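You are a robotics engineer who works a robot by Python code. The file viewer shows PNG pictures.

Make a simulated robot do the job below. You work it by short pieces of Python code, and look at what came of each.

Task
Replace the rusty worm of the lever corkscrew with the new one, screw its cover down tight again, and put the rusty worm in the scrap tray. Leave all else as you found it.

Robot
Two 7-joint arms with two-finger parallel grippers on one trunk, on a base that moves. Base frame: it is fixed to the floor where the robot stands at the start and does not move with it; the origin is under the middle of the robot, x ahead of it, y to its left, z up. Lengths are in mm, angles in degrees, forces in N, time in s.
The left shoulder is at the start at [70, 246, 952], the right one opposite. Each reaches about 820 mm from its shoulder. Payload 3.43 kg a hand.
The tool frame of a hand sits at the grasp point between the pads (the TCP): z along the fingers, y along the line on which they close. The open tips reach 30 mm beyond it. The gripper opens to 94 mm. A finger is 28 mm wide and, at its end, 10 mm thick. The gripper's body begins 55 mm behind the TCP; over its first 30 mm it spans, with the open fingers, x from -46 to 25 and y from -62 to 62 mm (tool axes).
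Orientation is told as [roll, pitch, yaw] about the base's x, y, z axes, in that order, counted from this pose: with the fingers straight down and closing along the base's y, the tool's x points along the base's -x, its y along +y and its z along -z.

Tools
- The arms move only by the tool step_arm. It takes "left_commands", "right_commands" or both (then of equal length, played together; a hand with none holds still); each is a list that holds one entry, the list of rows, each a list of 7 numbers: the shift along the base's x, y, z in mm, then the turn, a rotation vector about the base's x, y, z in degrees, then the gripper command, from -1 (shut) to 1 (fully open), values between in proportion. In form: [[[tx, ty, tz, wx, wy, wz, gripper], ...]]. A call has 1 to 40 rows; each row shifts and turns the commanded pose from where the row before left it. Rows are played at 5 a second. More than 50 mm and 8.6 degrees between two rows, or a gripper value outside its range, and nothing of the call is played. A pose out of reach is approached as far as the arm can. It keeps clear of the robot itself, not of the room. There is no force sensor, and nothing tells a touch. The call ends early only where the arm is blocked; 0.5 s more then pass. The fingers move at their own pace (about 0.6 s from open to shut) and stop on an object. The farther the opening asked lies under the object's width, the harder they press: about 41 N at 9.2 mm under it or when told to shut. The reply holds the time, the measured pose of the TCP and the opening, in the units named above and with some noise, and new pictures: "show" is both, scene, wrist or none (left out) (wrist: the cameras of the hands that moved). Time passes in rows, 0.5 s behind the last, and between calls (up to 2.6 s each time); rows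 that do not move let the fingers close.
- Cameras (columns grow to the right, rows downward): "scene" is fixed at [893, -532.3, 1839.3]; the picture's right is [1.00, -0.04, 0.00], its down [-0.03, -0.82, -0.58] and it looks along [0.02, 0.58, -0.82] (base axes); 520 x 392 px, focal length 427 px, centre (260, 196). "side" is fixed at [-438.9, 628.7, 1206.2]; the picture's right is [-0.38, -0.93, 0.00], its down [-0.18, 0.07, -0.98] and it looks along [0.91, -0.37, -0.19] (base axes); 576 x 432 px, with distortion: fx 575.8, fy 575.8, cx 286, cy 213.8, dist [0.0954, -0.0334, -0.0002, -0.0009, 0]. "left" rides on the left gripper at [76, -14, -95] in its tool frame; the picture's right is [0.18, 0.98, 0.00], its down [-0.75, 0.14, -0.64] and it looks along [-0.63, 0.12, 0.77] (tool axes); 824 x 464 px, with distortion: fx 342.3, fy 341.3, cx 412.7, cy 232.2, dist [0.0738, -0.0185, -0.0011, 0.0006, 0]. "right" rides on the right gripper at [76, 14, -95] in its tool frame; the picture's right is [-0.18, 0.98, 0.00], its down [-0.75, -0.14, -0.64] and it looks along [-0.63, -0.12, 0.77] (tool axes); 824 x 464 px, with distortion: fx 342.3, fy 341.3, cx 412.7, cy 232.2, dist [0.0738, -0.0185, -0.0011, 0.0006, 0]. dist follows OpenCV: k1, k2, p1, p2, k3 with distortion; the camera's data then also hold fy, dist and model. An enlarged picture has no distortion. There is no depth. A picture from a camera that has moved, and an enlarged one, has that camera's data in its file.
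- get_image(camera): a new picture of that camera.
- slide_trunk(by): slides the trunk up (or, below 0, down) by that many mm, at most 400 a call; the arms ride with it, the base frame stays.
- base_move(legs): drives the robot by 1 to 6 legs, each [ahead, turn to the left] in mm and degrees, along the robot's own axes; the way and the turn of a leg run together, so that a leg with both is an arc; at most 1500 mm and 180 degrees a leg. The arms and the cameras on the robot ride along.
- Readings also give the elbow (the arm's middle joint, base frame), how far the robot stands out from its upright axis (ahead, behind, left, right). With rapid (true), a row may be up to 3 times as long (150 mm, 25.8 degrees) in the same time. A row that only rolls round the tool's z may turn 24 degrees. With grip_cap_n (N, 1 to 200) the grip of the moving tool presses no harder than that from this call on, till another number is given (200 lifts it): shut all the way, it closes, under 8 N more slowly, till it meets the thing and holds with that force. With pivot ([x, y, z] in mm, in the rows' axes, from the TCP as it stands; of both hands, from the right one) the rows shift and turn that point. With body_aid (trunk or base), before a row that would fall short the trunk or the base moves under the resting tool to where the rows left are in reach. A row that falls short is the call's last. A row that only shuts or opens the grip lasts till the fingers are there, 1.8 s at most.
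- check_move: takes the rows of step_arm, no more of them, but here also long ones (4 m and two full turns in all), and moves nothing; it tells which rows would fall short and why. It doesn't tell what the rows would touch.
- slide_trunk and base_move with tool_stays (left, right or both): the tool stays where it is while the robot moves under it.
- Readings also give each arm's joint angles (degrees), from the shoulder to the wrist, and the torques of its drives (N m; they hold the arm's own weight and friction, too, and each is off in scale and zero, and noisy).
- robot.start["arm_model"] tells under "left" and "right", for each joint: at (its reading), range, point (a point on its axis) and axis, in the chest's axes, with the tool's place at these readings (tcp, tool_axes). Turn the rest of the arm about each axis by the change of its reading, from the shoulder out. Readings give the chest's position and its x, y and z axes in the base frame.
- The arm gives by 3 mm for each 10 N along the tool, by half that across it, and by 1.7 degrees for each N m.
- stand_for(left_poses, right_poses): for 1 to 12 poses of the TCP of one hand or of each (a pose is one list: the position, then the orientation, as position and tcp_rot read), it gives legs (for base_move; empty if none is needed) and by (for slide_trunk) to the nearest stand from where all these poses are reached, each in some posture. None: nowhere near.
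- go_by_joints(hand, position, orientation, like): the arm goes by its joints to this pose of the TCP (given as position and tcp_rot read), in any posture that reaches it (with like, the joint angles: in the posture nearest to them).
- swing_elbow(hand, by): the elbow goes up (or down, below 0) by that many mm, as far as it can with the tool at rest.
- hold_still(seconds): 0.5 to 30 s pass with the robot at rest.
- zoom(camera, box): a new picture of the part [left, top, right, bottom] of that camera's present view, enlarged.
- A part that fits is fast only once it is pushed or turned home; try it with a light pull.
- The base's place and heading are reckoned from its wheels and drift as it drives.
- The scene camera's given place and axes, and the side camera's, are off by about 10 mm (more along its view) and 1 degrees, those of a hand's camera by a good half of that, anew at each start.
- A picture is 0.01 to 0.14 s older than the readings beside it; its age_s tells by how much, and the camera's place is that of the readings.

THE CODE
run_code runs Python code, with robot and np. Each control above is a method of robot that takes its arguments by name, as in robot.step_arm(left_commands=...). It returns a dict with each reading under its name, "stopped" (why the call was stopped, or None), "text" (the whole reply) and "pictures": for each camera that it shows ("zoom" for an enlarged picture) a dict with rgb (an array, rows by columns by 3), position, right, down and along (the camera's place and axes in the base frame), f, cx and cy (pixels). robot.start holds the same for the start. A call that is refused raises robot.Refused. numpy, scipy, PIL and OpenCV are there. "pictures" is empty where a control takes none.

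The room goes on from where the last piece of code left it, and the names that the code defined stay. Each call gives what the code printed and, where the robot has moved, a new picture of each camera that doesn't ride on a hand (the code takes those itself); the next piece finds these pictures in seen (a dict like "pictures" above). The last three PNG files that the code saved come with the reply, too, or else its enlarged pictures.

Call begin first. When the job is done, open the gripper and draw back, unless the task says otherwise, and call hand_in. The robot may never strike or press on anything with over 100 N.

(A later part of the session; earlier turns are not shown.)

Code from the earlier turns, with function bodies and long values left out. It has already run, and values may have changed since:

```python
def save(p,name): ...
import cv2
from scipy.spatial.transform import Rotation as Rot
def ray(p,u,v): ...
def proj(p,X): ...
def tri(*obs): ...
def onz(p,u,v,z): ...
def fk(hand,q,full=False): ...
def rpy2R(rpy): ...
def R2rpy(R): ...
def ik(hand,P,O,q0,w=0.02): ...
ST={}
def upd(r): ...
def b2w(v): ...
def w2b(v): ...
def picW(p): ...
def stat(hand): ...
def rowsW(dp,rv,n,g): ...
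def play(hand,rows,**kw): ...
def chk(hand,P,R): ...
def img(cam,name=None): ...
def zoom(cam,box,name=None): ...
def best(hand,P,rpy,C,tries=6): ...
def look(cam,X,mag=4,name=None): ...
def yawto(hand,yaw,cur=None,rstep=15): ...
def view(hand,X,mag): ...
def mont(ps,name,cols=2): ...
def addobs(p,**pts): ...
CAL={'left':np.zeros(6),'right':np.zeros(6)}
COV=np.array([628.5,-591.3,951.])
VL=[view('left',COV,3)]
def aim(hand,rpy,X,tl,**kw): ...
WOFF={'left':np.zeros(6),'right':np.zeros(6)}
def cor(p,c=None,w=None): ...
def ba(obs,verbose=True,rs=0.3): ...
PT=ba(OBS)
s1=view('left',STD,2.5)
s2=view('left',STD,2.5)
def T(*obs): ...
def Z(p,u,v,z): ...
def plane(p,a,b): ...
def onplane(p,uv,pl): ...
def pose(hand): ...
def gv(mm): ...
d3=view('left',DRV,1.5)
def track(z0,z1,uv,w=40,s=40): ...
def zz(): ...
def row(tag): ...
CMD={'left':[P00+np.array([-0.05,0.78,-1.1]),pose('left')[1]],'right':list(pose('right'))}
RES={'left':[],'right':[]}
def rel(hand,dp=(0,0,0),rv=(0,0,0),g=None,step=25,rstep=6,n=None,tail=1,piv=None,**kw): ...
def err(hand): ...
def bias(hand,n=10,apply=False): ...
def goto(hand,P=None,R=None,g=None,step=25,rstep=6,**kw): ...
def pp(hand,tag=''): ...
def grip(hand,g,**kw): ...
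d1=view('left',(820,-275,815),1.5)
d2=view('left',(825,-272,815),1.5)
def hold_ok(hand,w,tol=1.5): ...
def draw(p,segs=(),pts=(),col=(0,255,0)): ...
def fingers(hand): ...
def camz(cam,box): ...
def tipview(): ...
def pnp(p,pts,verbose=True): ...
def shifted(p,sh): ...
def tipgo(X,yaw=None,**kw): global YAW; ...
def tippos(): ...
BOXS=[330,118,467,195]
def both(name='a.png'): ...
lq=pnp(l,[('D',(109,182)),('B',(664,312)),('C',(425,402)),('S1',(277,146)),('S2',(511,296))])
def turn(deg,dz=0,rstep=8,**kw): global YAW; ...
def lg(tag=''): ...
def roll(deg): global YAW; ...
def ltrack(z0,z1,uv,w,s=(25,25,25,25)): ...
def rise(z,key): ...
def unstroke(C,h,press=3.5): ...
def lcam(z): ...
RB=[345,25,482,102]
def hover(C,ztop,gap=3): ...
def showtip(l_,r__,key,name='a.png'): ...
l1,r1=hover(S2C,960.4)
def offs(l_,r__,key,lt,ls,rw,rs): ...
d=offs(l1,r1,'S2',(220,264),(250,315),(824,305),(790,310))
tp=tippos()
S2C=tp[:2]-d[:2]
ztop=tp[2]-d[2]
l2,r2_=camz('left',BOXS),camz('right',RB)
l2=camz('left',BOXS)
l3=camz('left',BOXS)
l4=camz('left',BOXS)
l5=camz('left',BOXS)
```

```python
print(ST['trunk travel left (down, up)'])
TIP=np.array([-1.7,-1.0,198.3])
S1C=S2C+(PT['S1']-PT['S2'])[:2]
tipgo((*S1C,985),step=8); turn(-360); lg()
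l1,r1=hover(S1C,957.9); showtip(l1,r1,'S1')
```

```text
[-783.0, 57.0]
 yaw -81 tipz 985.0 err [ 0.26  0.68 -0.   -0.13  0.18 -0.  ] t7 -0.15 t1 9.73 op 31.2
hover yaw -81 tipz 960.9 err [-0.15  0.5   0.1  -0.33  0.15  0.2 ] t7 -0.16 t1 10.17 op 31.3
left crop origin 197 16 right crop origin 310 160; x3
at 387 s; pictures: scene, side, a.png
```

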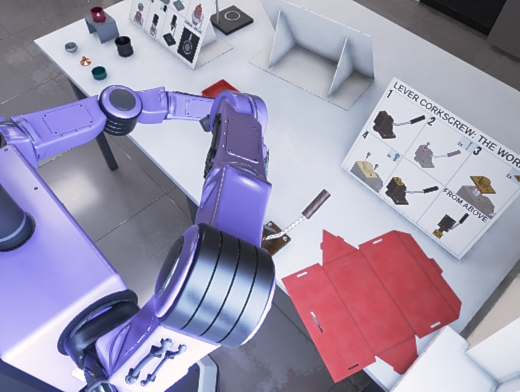

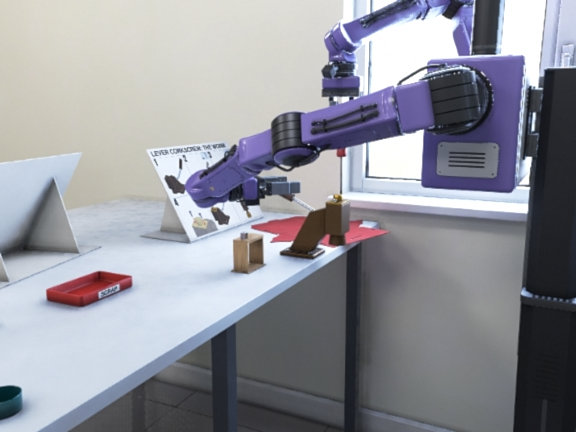

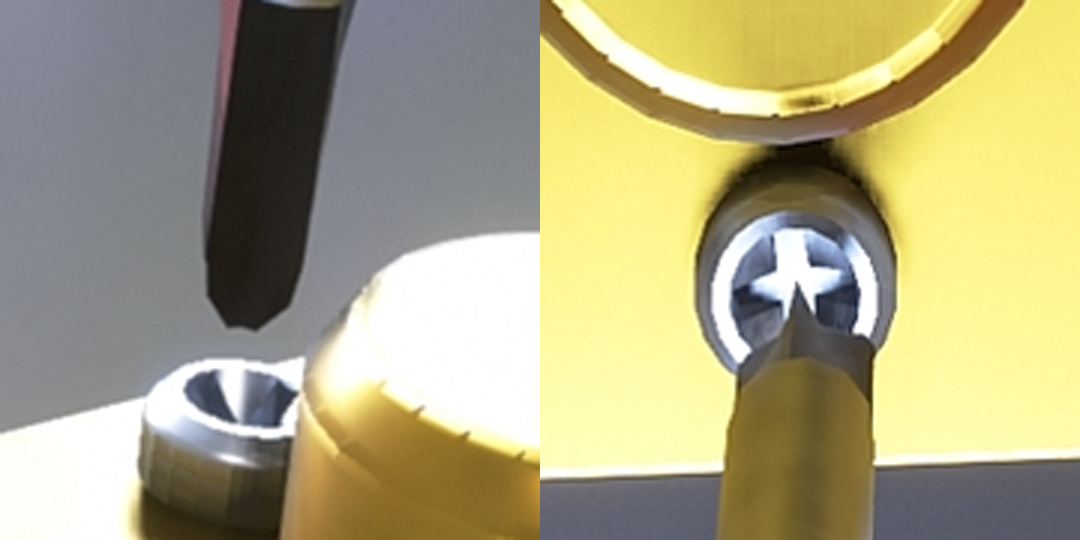

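```python
d=offs(l1,r1,'S1',(242,326),(242,398),(799,281),(795,298))
HREF={'S1':(l1,r1,dict(lt=(242,326),ls=(242,398),rw=(799,281),rs=(795,298)))}
def auto(l_,r__,key):
    l0_,r0_,c=HREF[key]; u,v=proj(cor(lq),PT[key]); o1=np.array([int(u)-80,int(v)-130]); o2=np.array([310-180,160])
    P1=lambda p:o1+np.array(p)/3; P2=lambda p:o2+np.array(p)/3
    a,ma=ltrack(l0_,l_,P1(c['lt'])+[1,-12],(22,16),(30,50,30,45))
    b,mb=ltrack(l0_,l_,P1(c['ls'])+[-8,8],(24,17),(15,45,15,45))
    e,me=ltrack(r0_,r__,P2(c['rw'])+[1,38],(30,22),(20,20,20,20))
    f,mf=ltrack(r0_,r__,P2(c['rs'])+[0,-22],(36,20),(25,25,25,25))
    print('match',np.array([ma,mb,me,mf]))
    return offs(l_,r__,key,np.array(c['lt'])+3*a,np.array(c['ls'])+3*b,np.array(c['rw'])+3*e,np.array(c['rs'])+3*f),min(ma,mb,me,mf)
def seat(d,press=3.0):
    tp=tippos(); C=tp[:2]-d[:2]; zt=tp[2]-d[2]
    tipgo((*C,zt+1),step=2); tipgo((*C,zt-2.8-press),step=1.5); lg('seated'); return C,zt
S1C,zt=seat(d,3.5)
def stroke(C,zt,deg=360):
    turn(deg,0.8*deg/360); lg('turned'); tipgo((*C,zt+12),step=3); hold_ok('right',31.3,1.0); turn(-deg)
    return hover(C,zt+0.8*deg/360)
l1,r1=stroke(S1C,zt); print(rise(l1,'S1')[:3]); d,m=auto(l1,r1,'S1'); showtip(l1,r1,'S1')
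```

```text
tip-screw [ 0.11 -0.63  3.26] res px [0.6]
seated yaw -81 tipz 951.3 err [ 0.2   0.32  2.16 -0.15  0.28  0.2 ] t7 -0.17 t1 6.83 op 31.3
turned yaw 279 tipz 952.1 err [-0.23  1.2   2.86 -0.53  0.12 -0.1 ] t7 -0.19 t1 9.66 op 31.3
hover yaw -81 tipz 961.4 err [ 0.7   0.29 -0.34 -0.21  0.07 -0.1 ] t7 -0.12 t1 9.45 op 31.3
(0.73, -0.03, 0.98)
match [0.92 0.96 0.82 0.91]
tip-screw [ 0.12 -0.96  1.99] res px [6.06]
left crop origin 197 16 right crop origin 310 160; x3
at 412 s; pictures: scene, side, a.png
```

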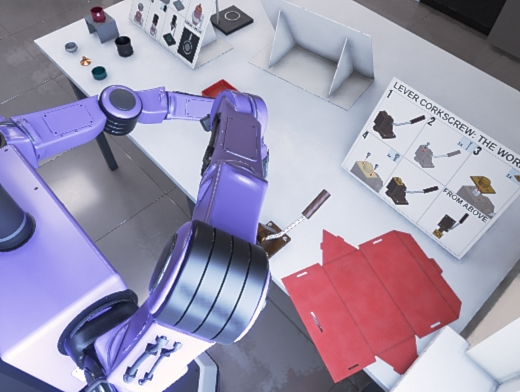

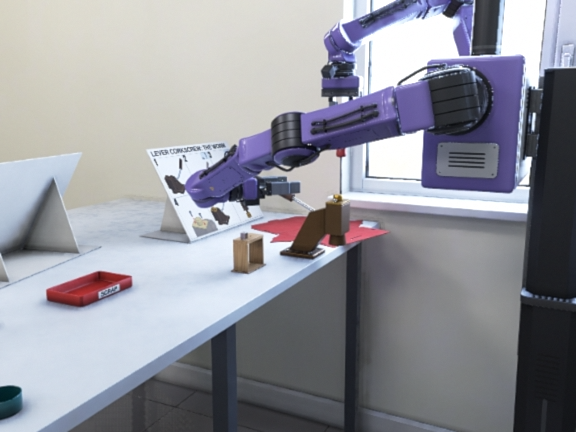

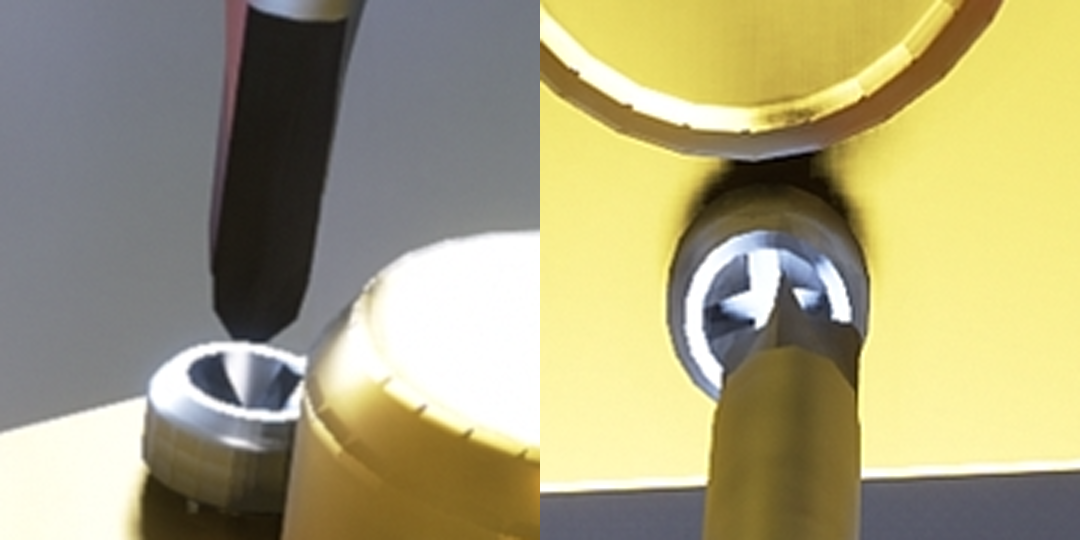

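```python
d=offs(l1,r1,'S1',(249,339),(246,380),(784,270),(767,316))
S1C,zt=seat(d,3.5); l1,r1=stroke(S1C,zt); print(rise(l1,'S1')[:3]); showtip(l1,r1,'S1')
```

```text
tip-screw [0.68 0.36 2.33] res px [1.06]
seated yaw -81 tipz 952.8 err [ 0.37  0.84  1.99 -0.31  0.05 -0.2 ] t7 -0.2 t1 7.57 op 31.3
turned yaw 279 tipz 953.6 err [-0.9  -0.05  2.79 -0.08 -0.11 -0.1 ] t7 -0.12 t1 9.79 op 31.3
hover yaw -81 tipz 962.9 err [-0.3   0.36 -2.41  0.18  0.13  0.  ] t7 -0.16 t1 9.83 op 31.2
(1.46, 0.11, 0.84)
left crop origin 197 16 right crop origin 310 160; x3
at 437 s; pictures: scene, side, a.png
```

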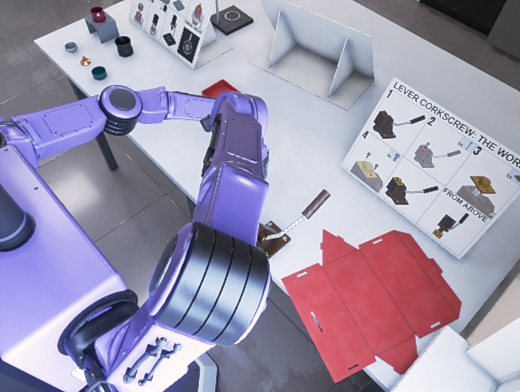

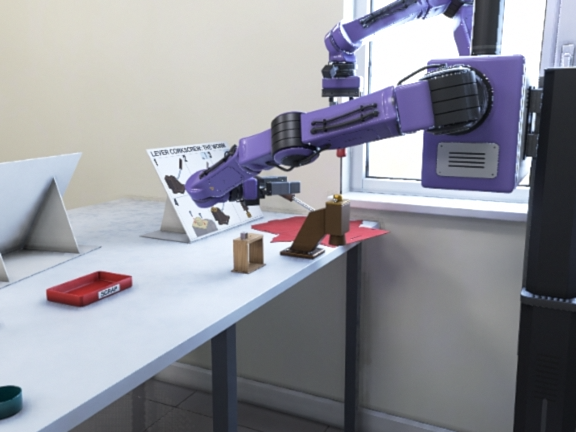

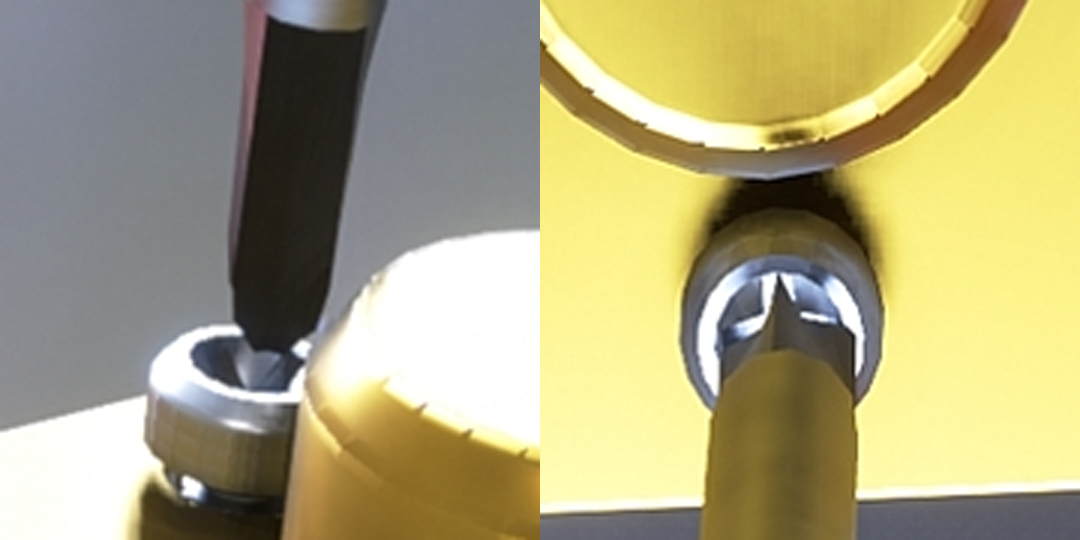

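```python
d=offs(l1,r1,'S1',(268,349),(249,364),(779,272),(781,340))
S1C,zt=seat(d,3.5); l1,r1=stroke(S1C,zt); print(rise(l1,'S1')[:3],ST['trunk travel left (down, up)']); showtip(l1,r1,'S1')
```

```text
tip-screw [-0.13  0.9   1.13] res px [0.17]
seated yaw -81 tipz 955.5 err [ 1.16 -0.59  0.72  0.08  0.11  0.  ] t7 -0.17 t1 7.96 op 31.2
turned yaw 279 tipz 956.3 err [ 0.62  0.64  0.72  0.02 -0.1  -0.  ] t7 -0.19 t1 9.77 op 31.2
hover yaw -81 tipz 965.6 err [ 0.39  0.05 -3.28  0.07  0.21  0.2 ] t7 -0.18 t1 9.79 op 31.2
(2.33, -0.01, 0.89) [-783.0, 57.0]
left crop origin 197 16 right crop origin 310 160; x3
at 462 s; pictures: scene, side, a.png
```

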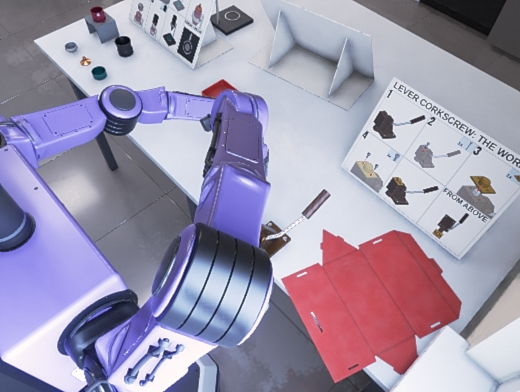

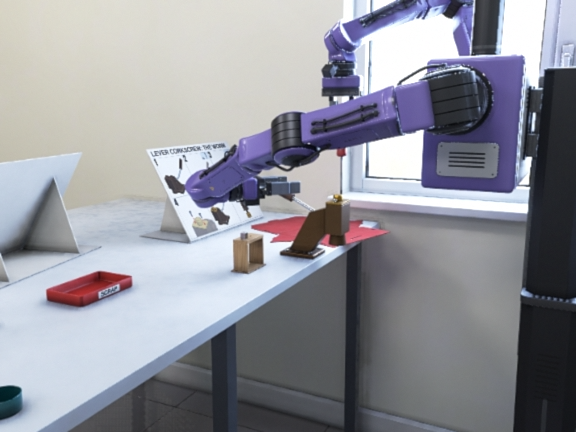

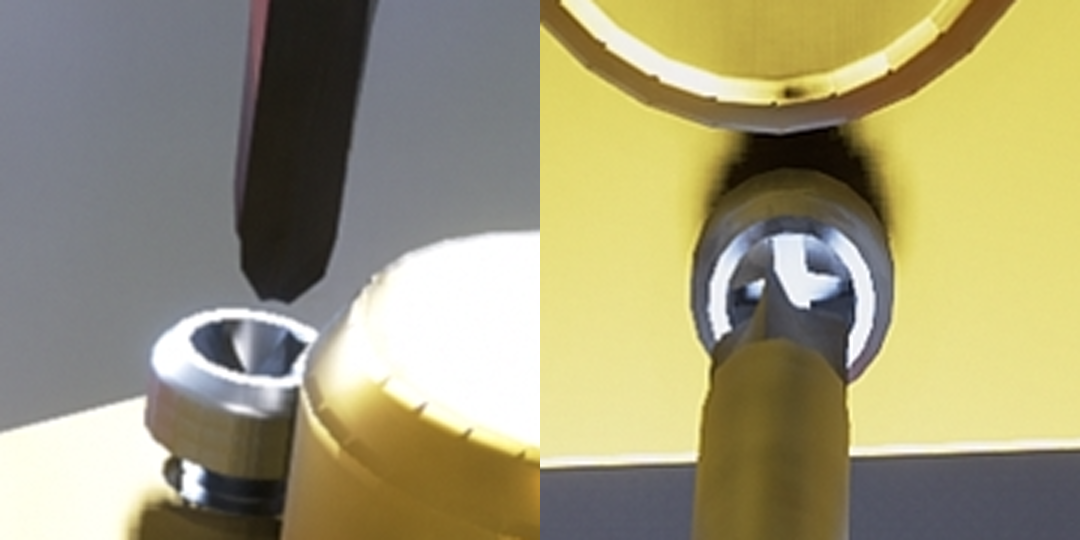

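```python
d=offs(l1,r1,'S1',(277,300),(250,347),(773,261),(792,303))
S1C,zt=seat(d,3.2); l1,r1=stroke(S1C,zt); print(rise(l1,'S1')[:3],ST['trunk travel left (down, up)']); showtip(l1,r1,'S1')
```

```text
tip-screw [-0.93  0.17  2.21] res px [1.04]
seated yaw -81 tipz 957.4 err [ 0.19  0.78 -0.67  0.07  0.21  0.2 ] t7 -0.11 t1 8.36 op 31.2
turned yaw 279 tipz 958.2 err [-0.2   1.1  -0.67 -0.03  0.2  -0.1 ] t7 -0.22 t1 10.87 op 31.2
hover yaw -81 tipz 967.2 err [ 1.11  0.01 -5.57  0.07  0.21  0.2 ] t7 -0.18 t1 9.17 op 31.2
(3.14, -0.01, 0.88) [-783.0, 57.0]
left crop origin 197 16 right crop origin 310 160; x3
at 488 s; pictures: scene, side, a.png
```

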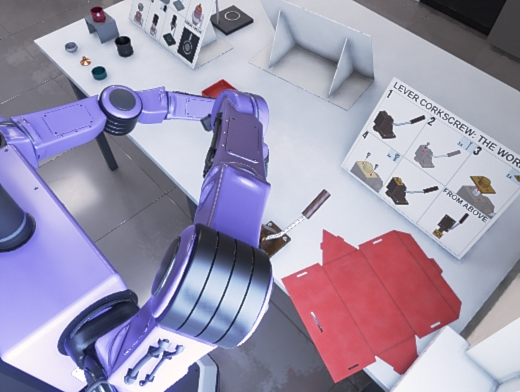

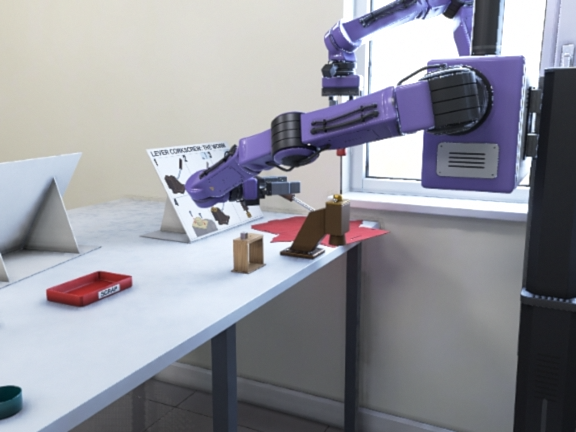

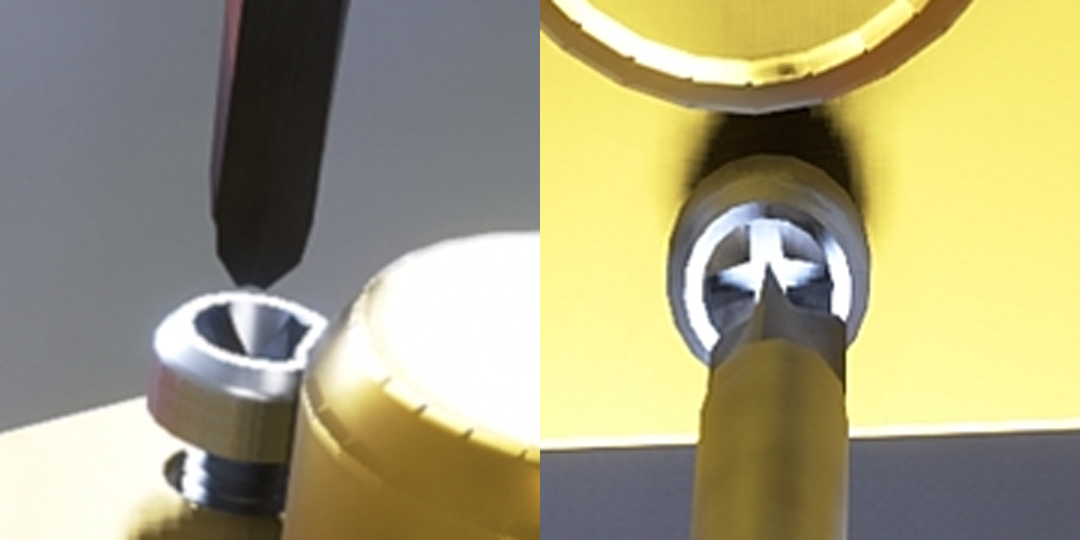

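```python
d=offs(l1,r1,'S1',(253,287),(253,331),(769,261),(768,288))
S1C,zt=seat(d,3.0)
turn(360); lg('turned'); 
for dz in (3,3,3,10,10): rel('right',(0,0,dz),step=3); lg()
z=camz('left',BOXS); print(rise(z,'S1')[:3],rise(z,'S2')[:3]); save(z,'a.png')
```

```text
tip-screw [-0.05 -0.57  1.86] res px [0.84]
seated yaw -81 tipz 959.5 err [ 0.32 -0.34 -2.21 -0.03  0.2   0.2 ] t7 -0.13 t1 8.09 op 31.2
turned yaw 279 tipz 959.5 err [-0.47 -0.2  -1.31 -0.2  -0.03 -0.2 ] t7 -0.17 t1 10.85 op 31.2
 yaw 279 tipz 962.5 err [-0.06 -0.02 -3.81 -0.11  0.08 -0.1 ] t7 -0.22 t1 12.53 op 31.2
 yaw 279 tipz 965.5 err [-0.35  0.88 -4.01 -0.11  0.08 -0.2 ] t7 -0.18 t1 13.39 op 31.2
 yaw 279 tipz 968.5 err [ 1.7   0.99 -5.51  0.    0.   -0.2 ] t7 -0.15 t1 13.36 op 31.2
 yaw 279 tipz 978.5 err [ 1.07  0.86 -4.91 -0.1  -0.02 -0.1 ] t7 -0.17 t1 13.27 op 31.2
 yaw 279 tipz 988.5 err [ 1.65  0.77 -4.41 -0.13  0.18 -0.1 ] t7 -0.18 t1 13.41 op 31.2
(2.95, -0.19, 0.89) (3.23, 0.15, 0.86)
at 503 s; pictures: scene, side, a.png
```

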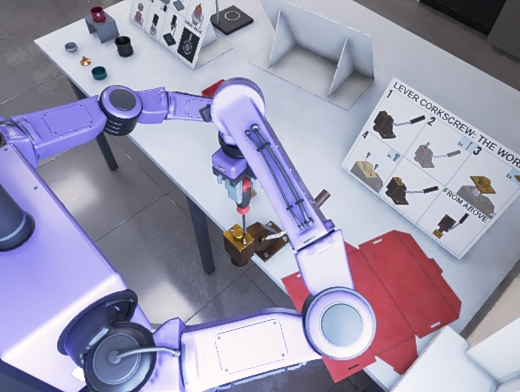

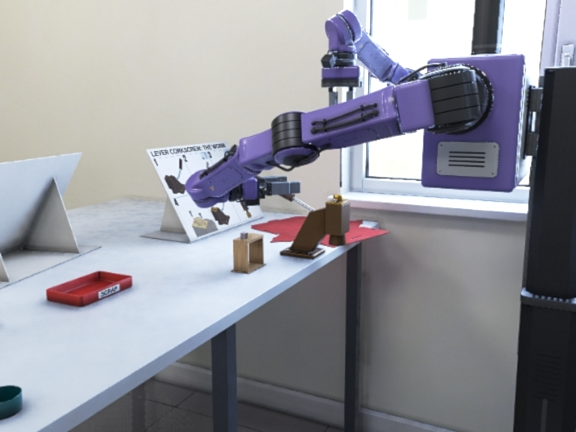

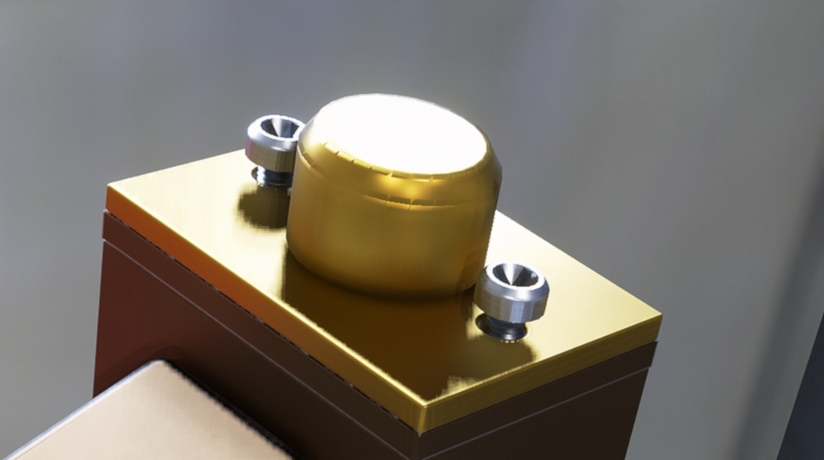

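```python
CMD['right'][0]=CMD['right'][0]+[0,0,-4.8]; RES['right']=[]
rel('right',(0,0,40),step=10); turn(-189)
goto('right',(690,-770,1225),step=12); hold_ok('right',31.2); pp('right'); print(b2w(ST['right_elbow']))
goto('left',(735,-470,1080),step=12); RES['left']=[]
goto('left',(690,-490,1090),(0,30,30),step=12,rstep=6)
goto('left',(650,-540,1090),(0,0,-20),step=12,rstep=6)
goto('left',(628.6,-591.2,1060),(0,0,-88.7),step=12,rstep=7,g=gv(50)); pp('left'); stat('left')
for i in range(6): rel('left',(0,0,-2 if i%2 else 2))
bias('left',7)
z=view('left',COV,3.3); save(z,'a.png'); img('right','b.png');
```

```text
right cmd [ 690. -770. 1225.] [ 0.  0. 90.] err [ 1.96  1.27 -0.2   0.2  -0.   -0.  ] open 31.2 tq [11.01 -4.4   7.09 -4.6  -0.2   0.03 -0.19]
[ 421.18 -961.99 1363.9 ]
 left cmd [ 628.6 -591.2 1060. ] [  0.    0.  -88.7] err [ 0.35 -1.17  1.41  0.3  -0.09  0.3 ] open 50.2 tq [13.78  3.14  6.99 -3.33 -0.5   0.17  0.06]
left P [ 628.95 -592.37 1061.41] rpy [  0.1   0.3 -88.4] open 50.2 q [114.6   3.6  75.3  93.8 -38.6 -91.7  22.9] tq [13.78  3.14  6.99 -3.33 -0.5   0.17  0.06]
left bias [-0.14 -1.02  0.61  0.24 -0.16  0.46] sd [0.51 0.63 0.68 0.04 0.09 0.18] 7
at 526 s; pictures: scene, side, a.png, b.png
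```

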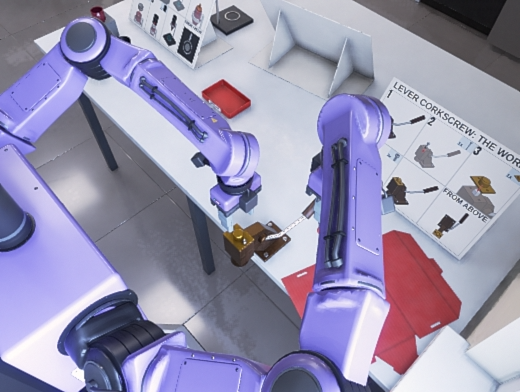

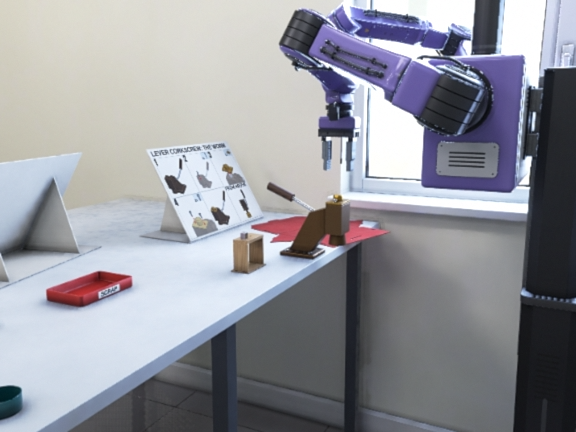

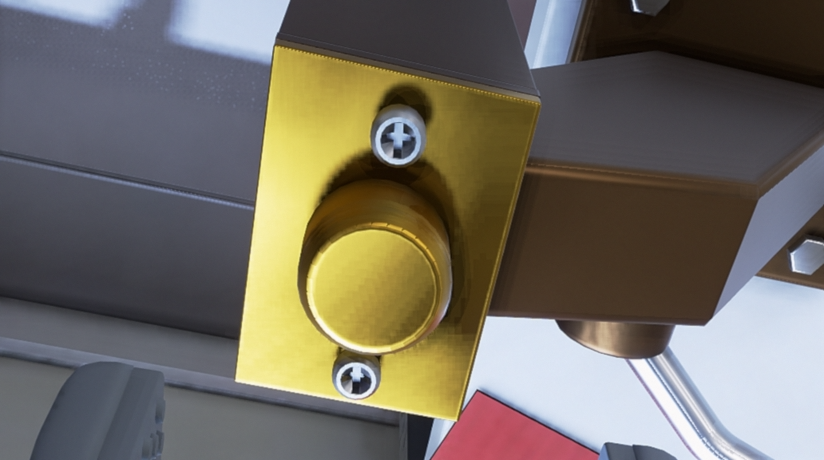

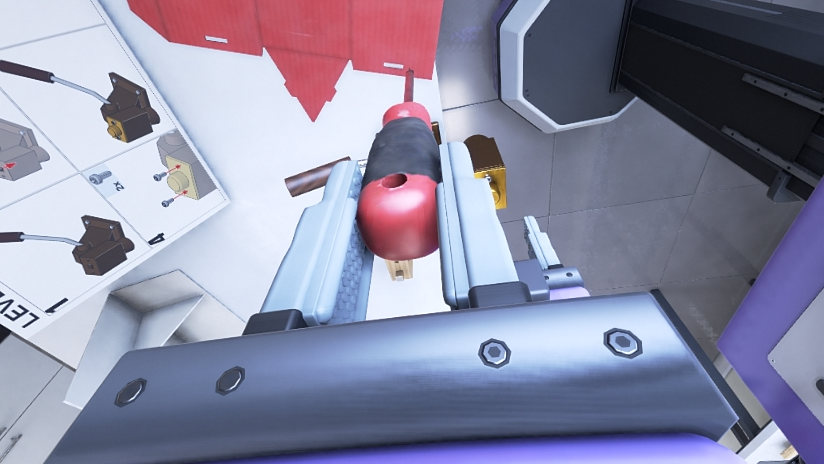

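```python
old=[(v,0) for v in VL+[s1,s2,d3]]+[(v,1) for v in (d1,d2,z)]
mp=np.array([v['tcp'][1].T@(v['position']-(v['tcp'][0]-WOFF['left'][:3]*k)) for v,k in old]); print(mp.mean(0),mp.std(0))
mr=Rot.from_matrix([v['tcp'][1].T@np.array([v['right'],v['down'],v['along']]).T for v,k in old]).mean().as_matrix(); print(mr.T)
MP={'left':(mp.mean(0)+np.array([76,-14,-95]))/2}; MR={'left':mr}
MCAM={'left':MP['left']+mr@CAL['left'][:3]}; MROT={'left':mr@Rot.from_rotvec(np.radians(CAL['left'][3:])).as_matrix()}
def tcp_of(q,hand='left'):
    R=np.array([q['right'],q['down'],q['along']]).T@MROT[hand].T
    return q['position']-R@MCAM[hand],R
def toolcam(p,hand='left'):
    q=dict(p); q['position']=MCAM[hand]; q['right'],q['down'],q['along']=MROT[hand].T; q['cor']=True; return q
q=pnp(z,[('B',(274,45)),('C',(541,104)),('D',(458,420)),('A',(235,380))])
P,R=tcp_of(q); print(P,R2rpy(R),P-CMD['left'][0])
CEN=np.mean([PT[k] for k in 'ABCD'],0); print(CEN)
goto('left',(628.6,-590.4,1008),step=10); pp('left')
z=camz('left',[270,80,540,240]); save(z,'a.png'); zoom('side',[300,160,380,225],'b.png');
```

```text
[ 75.82 -14.12 -94.75] [0.55 0.83 0.91]
[[ 0.18  0.98 -0.  ]
 [-0.75  0.14 -0.64]
 [-0.63  0.12  0.77]]
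shift [ 1.06  0.61 -0.07] res 0.22850330751699388
[ 629.53 -591.79 1060.81] [  0.16   0.22 -88.08] [ 0.93 -0.59  0.81]
[ 628.59 -591.21  953.37]
 left cmd [ 628.6 -590.4 1008. ] [  0.    0.  -88.7] err [ 0.98 -1.06  0.91  0.3  -0.09  0.5 ] open 50.2 tq [14.1   2.94  6.58 -1.37 -0.41  0.2  -0.03]
at 528 s; pictures: scene, side, a.png, b.png
```

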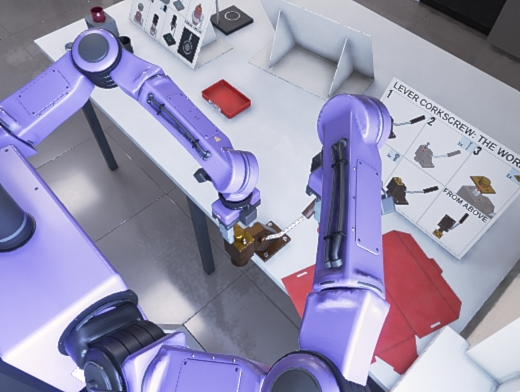

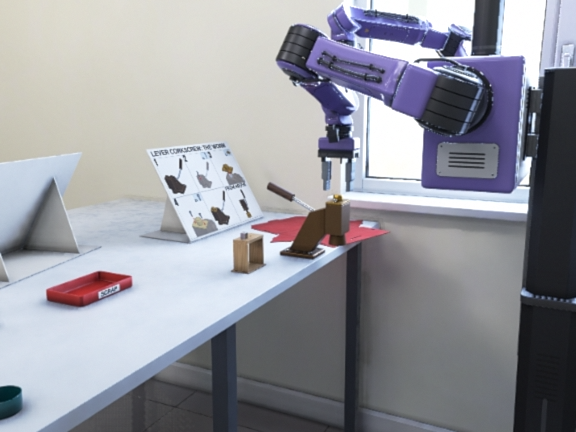

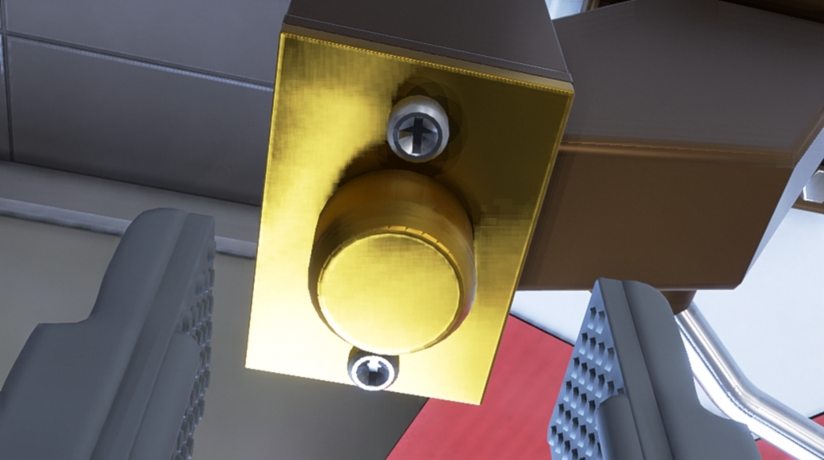

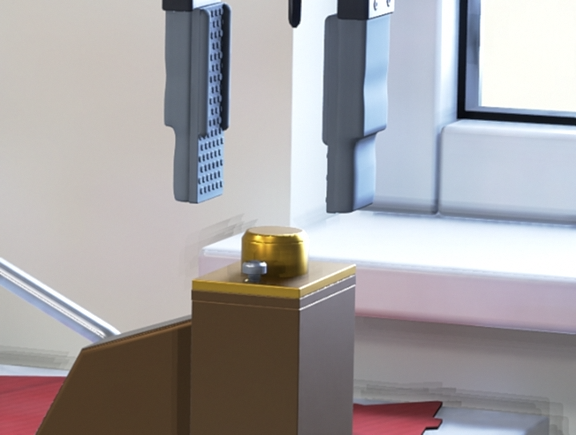

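```python
tc=toolcam(z)
for uv in [(213,217),(599,279),(209,385),(547,441)]: print(onz(tc,*uv,30))
q=pnp(z,[('B',(279,34)),('C',(575,94)),('D',(481,404)),('A',(246,367))])
P,R=tcp_of(q); print(P,R2rpy(R),P-CMD['left'][0])
print('knob',onz(q,389,290,970.4),onz(q,389,290,969.4))
```

```text
[ 11.83 -27.58  30.  ]
[12.41 26.6  30.  ]
[-16.74 -26.61  30.  ]
[-17.96  27.32  30.  ]
shift [0.11 0.5  0.12] res 0.4546575448610919
[ 629.4  -590.25 1008.52] [  0.19   0.22 -88.04] [0.8  0.15 0.52]
knob [ 627.8  -590.02  970.4 ] [ 627.9  -590.62  969.4 ]
at 528 s; pictures: none, as the robot has not moved
```

```python
rel('left',(-1.0,-0.5,-12),rv=(-0.2,0,-0.6),step=6,g=gv(40)); goto('left',(*CMD['left'][0][:2],984.8),step=4); pp('left')
LB=[270,110,540,290]
z0=camz('left',LB); sa=zoom('side',[310,175,370,225])
grip('left',gv(30)); grip('left',-1); pp('left'); z1=camz('left',LB)
COVG=[c.copy() for c in CMD['left']]; COVG_read=pose('left')
rel('left',(0,0,3),step=1.5); pp('left'); upd(robot.hold_still(seconds=4)); pp('left'); z2=camz('left',LB); sb=zoom('side',[310,175,370,225])
mont([z0,z1,z2],'a.png',1); mont([sa,sb],'b.png')
```

```text
left cmd [ 627.6 -590.9  984.8] [ -0.   -0.2 -89.3] err [-0.23  0.38  0.71 -0.2  -0.11  0.1 ] open 40.4 tq [13.35  2.07  7.28 -2.16 -0.37  0.19  0.05]
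 left cmd [ 627.6 -590.9  984.8] [ -0.   -0.2 -89.3] err [-0.23  0.38  0.61  0.   -0.2   0.  ] open 25.4 tq [14.14  2.33  7.06 -2.47 -0.34  0.09  0.11]
 left cmd [ 627.6 -590.9  987.8] [ -0.   -0.2 -89.3] err [ 0.91 -0.44  1.31  0.   -0.2   0.  ] open 25.4 tq [14.94  1.75  7.47 -2.54 -0.18  0.01  0.05]
 left cmd [ 627.6 -590.9  987.8] [ -0.   -0.2 -89.3] err [ 0.84 -0.52  1.31  0.   -0.2   0.  ] open 25.4 tq [14.64  2.54  7.37 -2.37 -0.29  0.14  0.14]
at 537 s; pictures: scene, side, a.png, b.png
```

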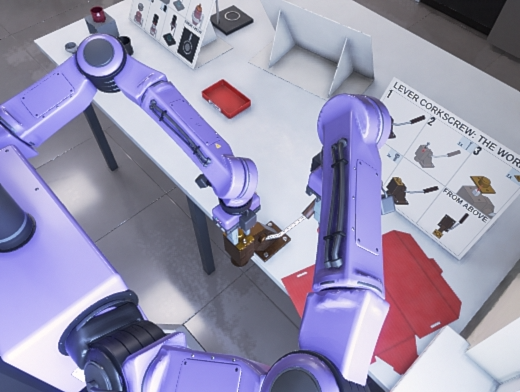

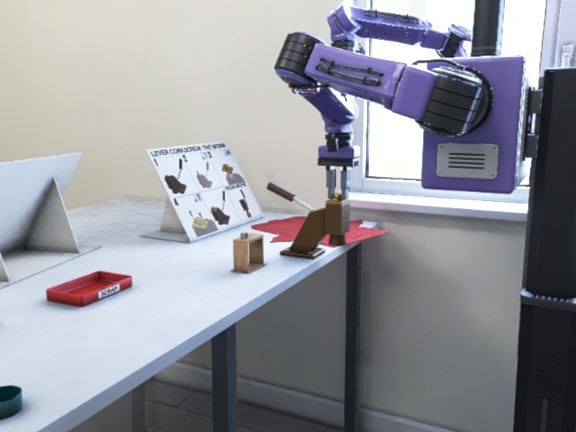

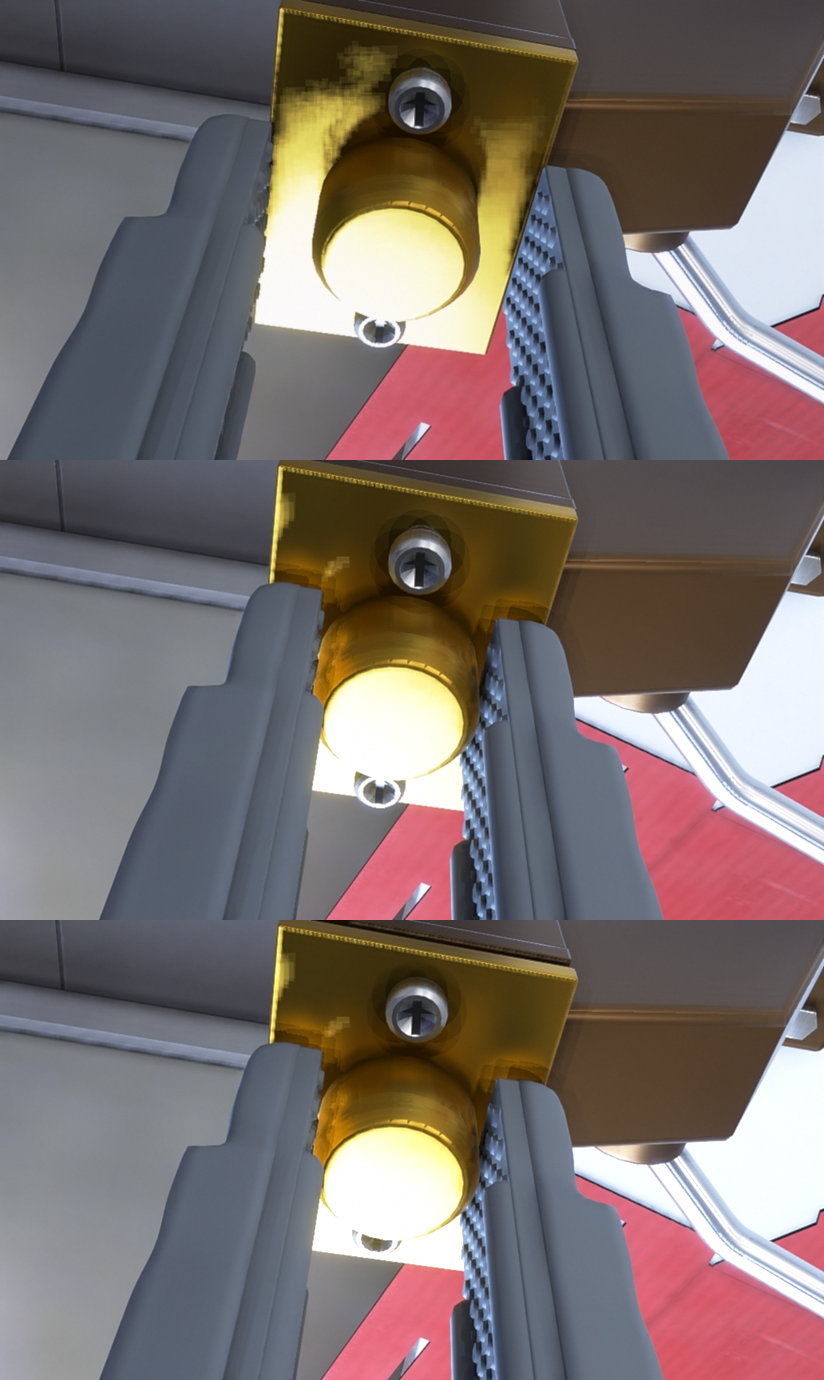

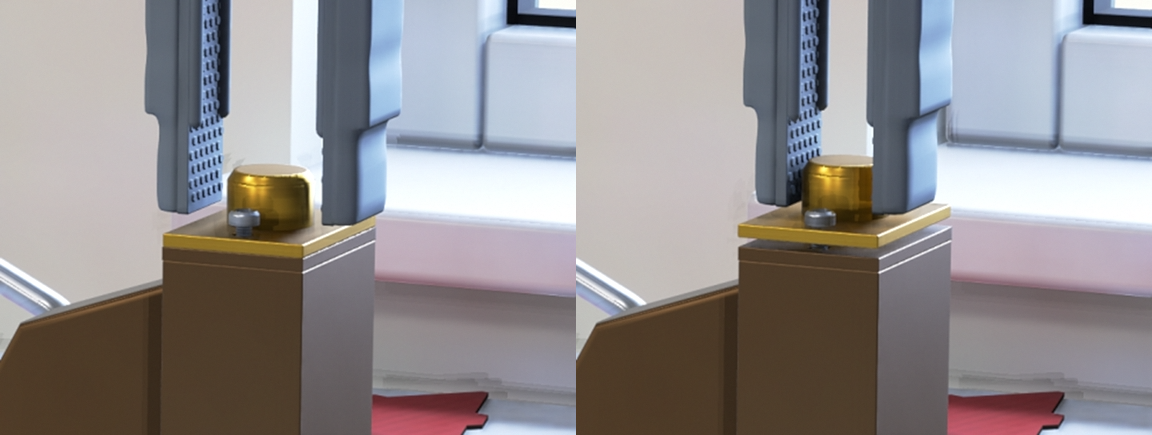

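```python
SB=[310,170,370,215]
LIFT=[]
for dz in (3,4,6,8):
    rel('left',(0,0,dz),step=1.5,tail=2); pp('left'); hold_ok('left',25.4,0.6)
    LIFT.append((CMD['left'][0][2],zoom('side',SB),camz('left',[270,60,540,240])))
mont([x[1] for x in LIFT],'a.png'); mont([LIFT[1][2],LIFT[3][2]],'b.png',1)
```

```text
left cmd [ 627.6 -590.9  990.8] [ -0.   -0.2 -89.3] err [ 1.37 -0.05  0.71  0.   -0.2   0.  ] open 25.4 tq [14.5   2.71  7.72 -2.74 -0.38  0.18 -0.01]
 left cmd [ 627.6 -590.9  994.8] [ -0.   -0.2 -89.3] err [ 1.22 -0.84  0.81  0.   -0.2   0.  ] open 25.4 tq [14.38  2.6   7.   -2.26 -0.45  0.14  0.09]
 left cmd [ 627.6 -590.9 1000.8] [ -0.   -0.2 -89.3] err [ 0.87 -0.02  1.41  0.   -0.2   0.  ] open 25.4 tq [14.99  3.17  7.29 -2.17 -0.37  0.19  0.12]
 left cmd [ 627.6 -590.9 1008.8] [ -0.   -0.2 -89.3] err [ 1.2  -0.56 -0.79  0.   -0.1   0.2 ] open 25.4 tq [14.64  2.31  7.22 -2.32 -0.35  0.12  0.07]
at 542 s; pictures: scene, side, a.png, b.png
```

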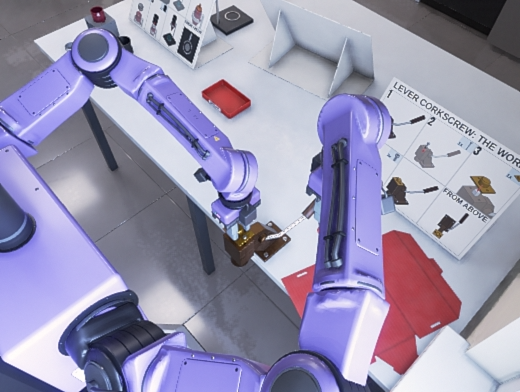

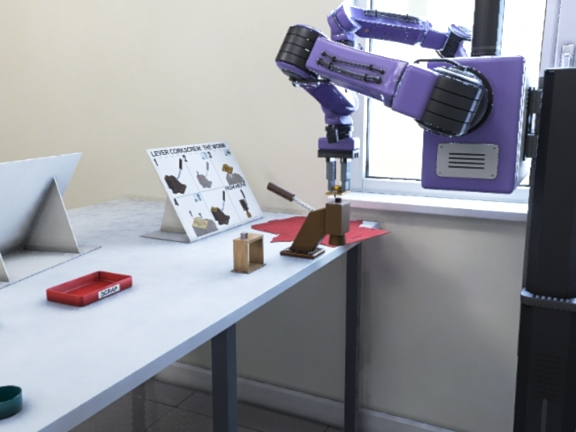

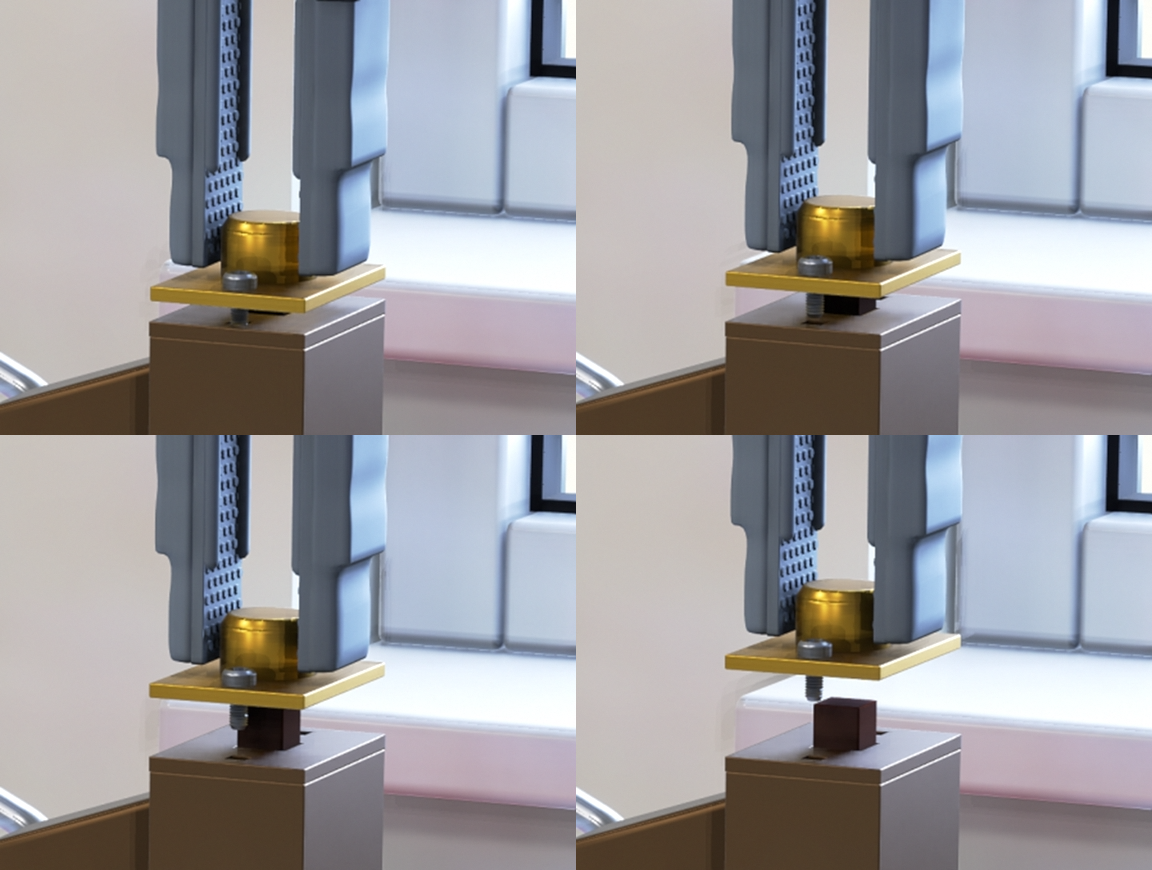

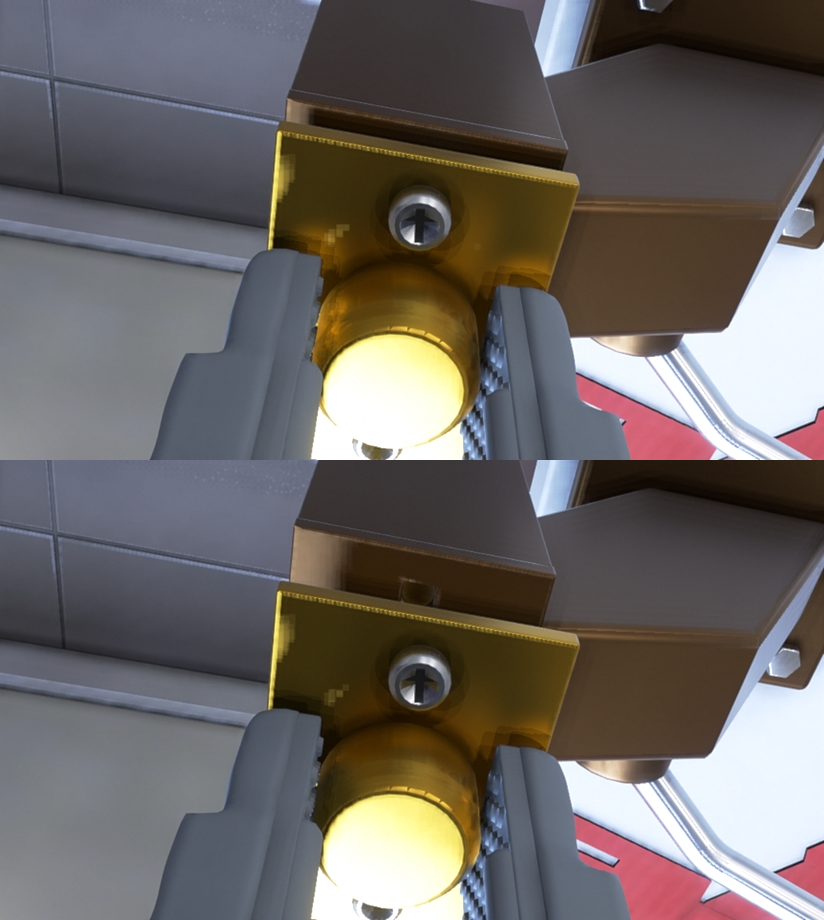

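```python
rel('left',(0,0,20),step=4)
goto('left',(720,-540,1030),step=8); hold_ok('left',25.4,0.6)
goto('left',(740,-290,1030),step=10); hold_ok('left',25.4,0.6)
RES['left']=[]
goto('left',(740,-290,920),step=10); goto('left',(740,-290,870),step=8); goto('left',(740,-290,850),step=4); pp('left'); hold_ok('left',25.4,0.6)
p=img('side'); u,v=proj(p,(740,-290,815)); TB=[u-32,v-26,u+32,v+22]; zoom('side',TB,'a.png'); save(camz('left',[270,60,540,290]),'b.png'); print(TB)
```

```text
left cmd [ 740. -290.  850.] [ -0.   -0.2 -89.3] err [ 0.6   0.27  0.21 -0.1  -0.1   0.  ] open 25.4 tq [16.16  0.65  7.42  0.2  -0.45  0.22  0.13]
[np.float64(208.9318326027151), np.float64(250.57692796361277), np.float64(272.9318326027151), np.float64(298.5769279636128)]
at 558 s; pictures: scene, side, a.png, b.png
```

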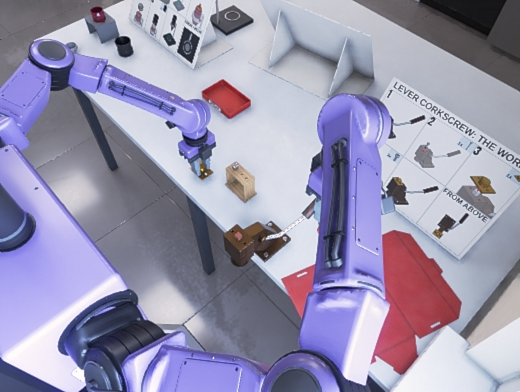

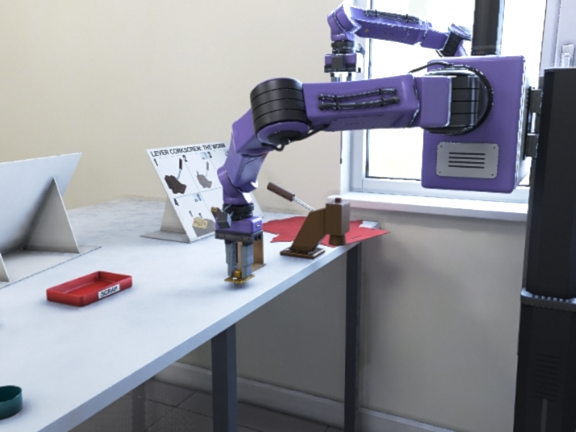

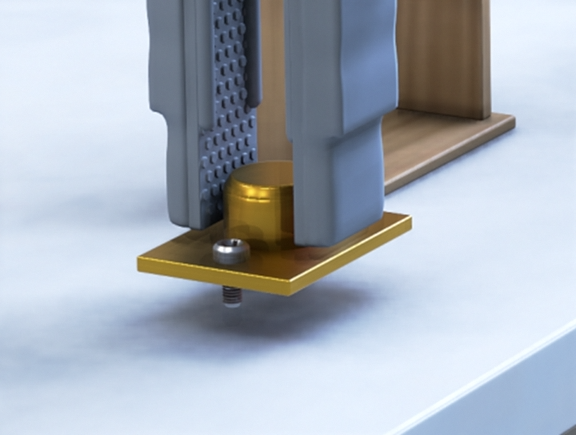

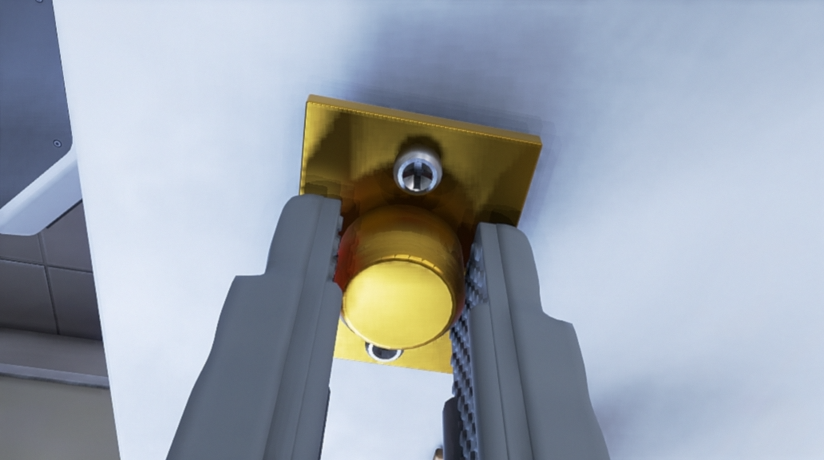

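```python
ims=[]
for zc in (843,840,837.5,835.5):
    goto('left',(740,-290,zc),step=1,tail=2); pp('left'); ims.append(zoom('side',TB)['rgb'][130:400,90:480])
mont(ims,'a.png'); save(camz('left',[270,60,540,290]),'b.png')
```

```text
left cmd [ 740. -290.  843.] [ -0.   -0.2 -89.3] err [ 1.65  1.21  1.61 -0.2  -0.11  0.2 ] open 25.4 tq [15.88  0.63  7.42  0.03 -0.32  0.1   0.03]
 left cmd [ 740. -290.  840.] [ -0.   -0.2 -89.3] err [ 1.7  -0.13  0.31 -0.2  -0.11  0.2 ] open 25.4 tq [15.8  -0.03  7.55  0.22 -0.34  0.13 -0.03]
 left cmd [ 740.  -290.   837.5] [ -0.   -0.2 -89.3] err [ 1.9   0.88  1.21 -0.1  -0.1   0.3 ] open 25.4 tq [15.76 -0.44  7.39 -0.37 -0.32  0.25  0.08]
 left cmd [ 740.  -290.   835.5] [ -0.   -0.2 -89.3] err [ 1.62 -0.07  0.81 -0.2  -0.21  0.1 ] open 25.4 tq [16.3   0.77  7.72  0.18 -0.33  0.11  0.07]
at 563 s; pictures: scene, side, a.png, b.png
```

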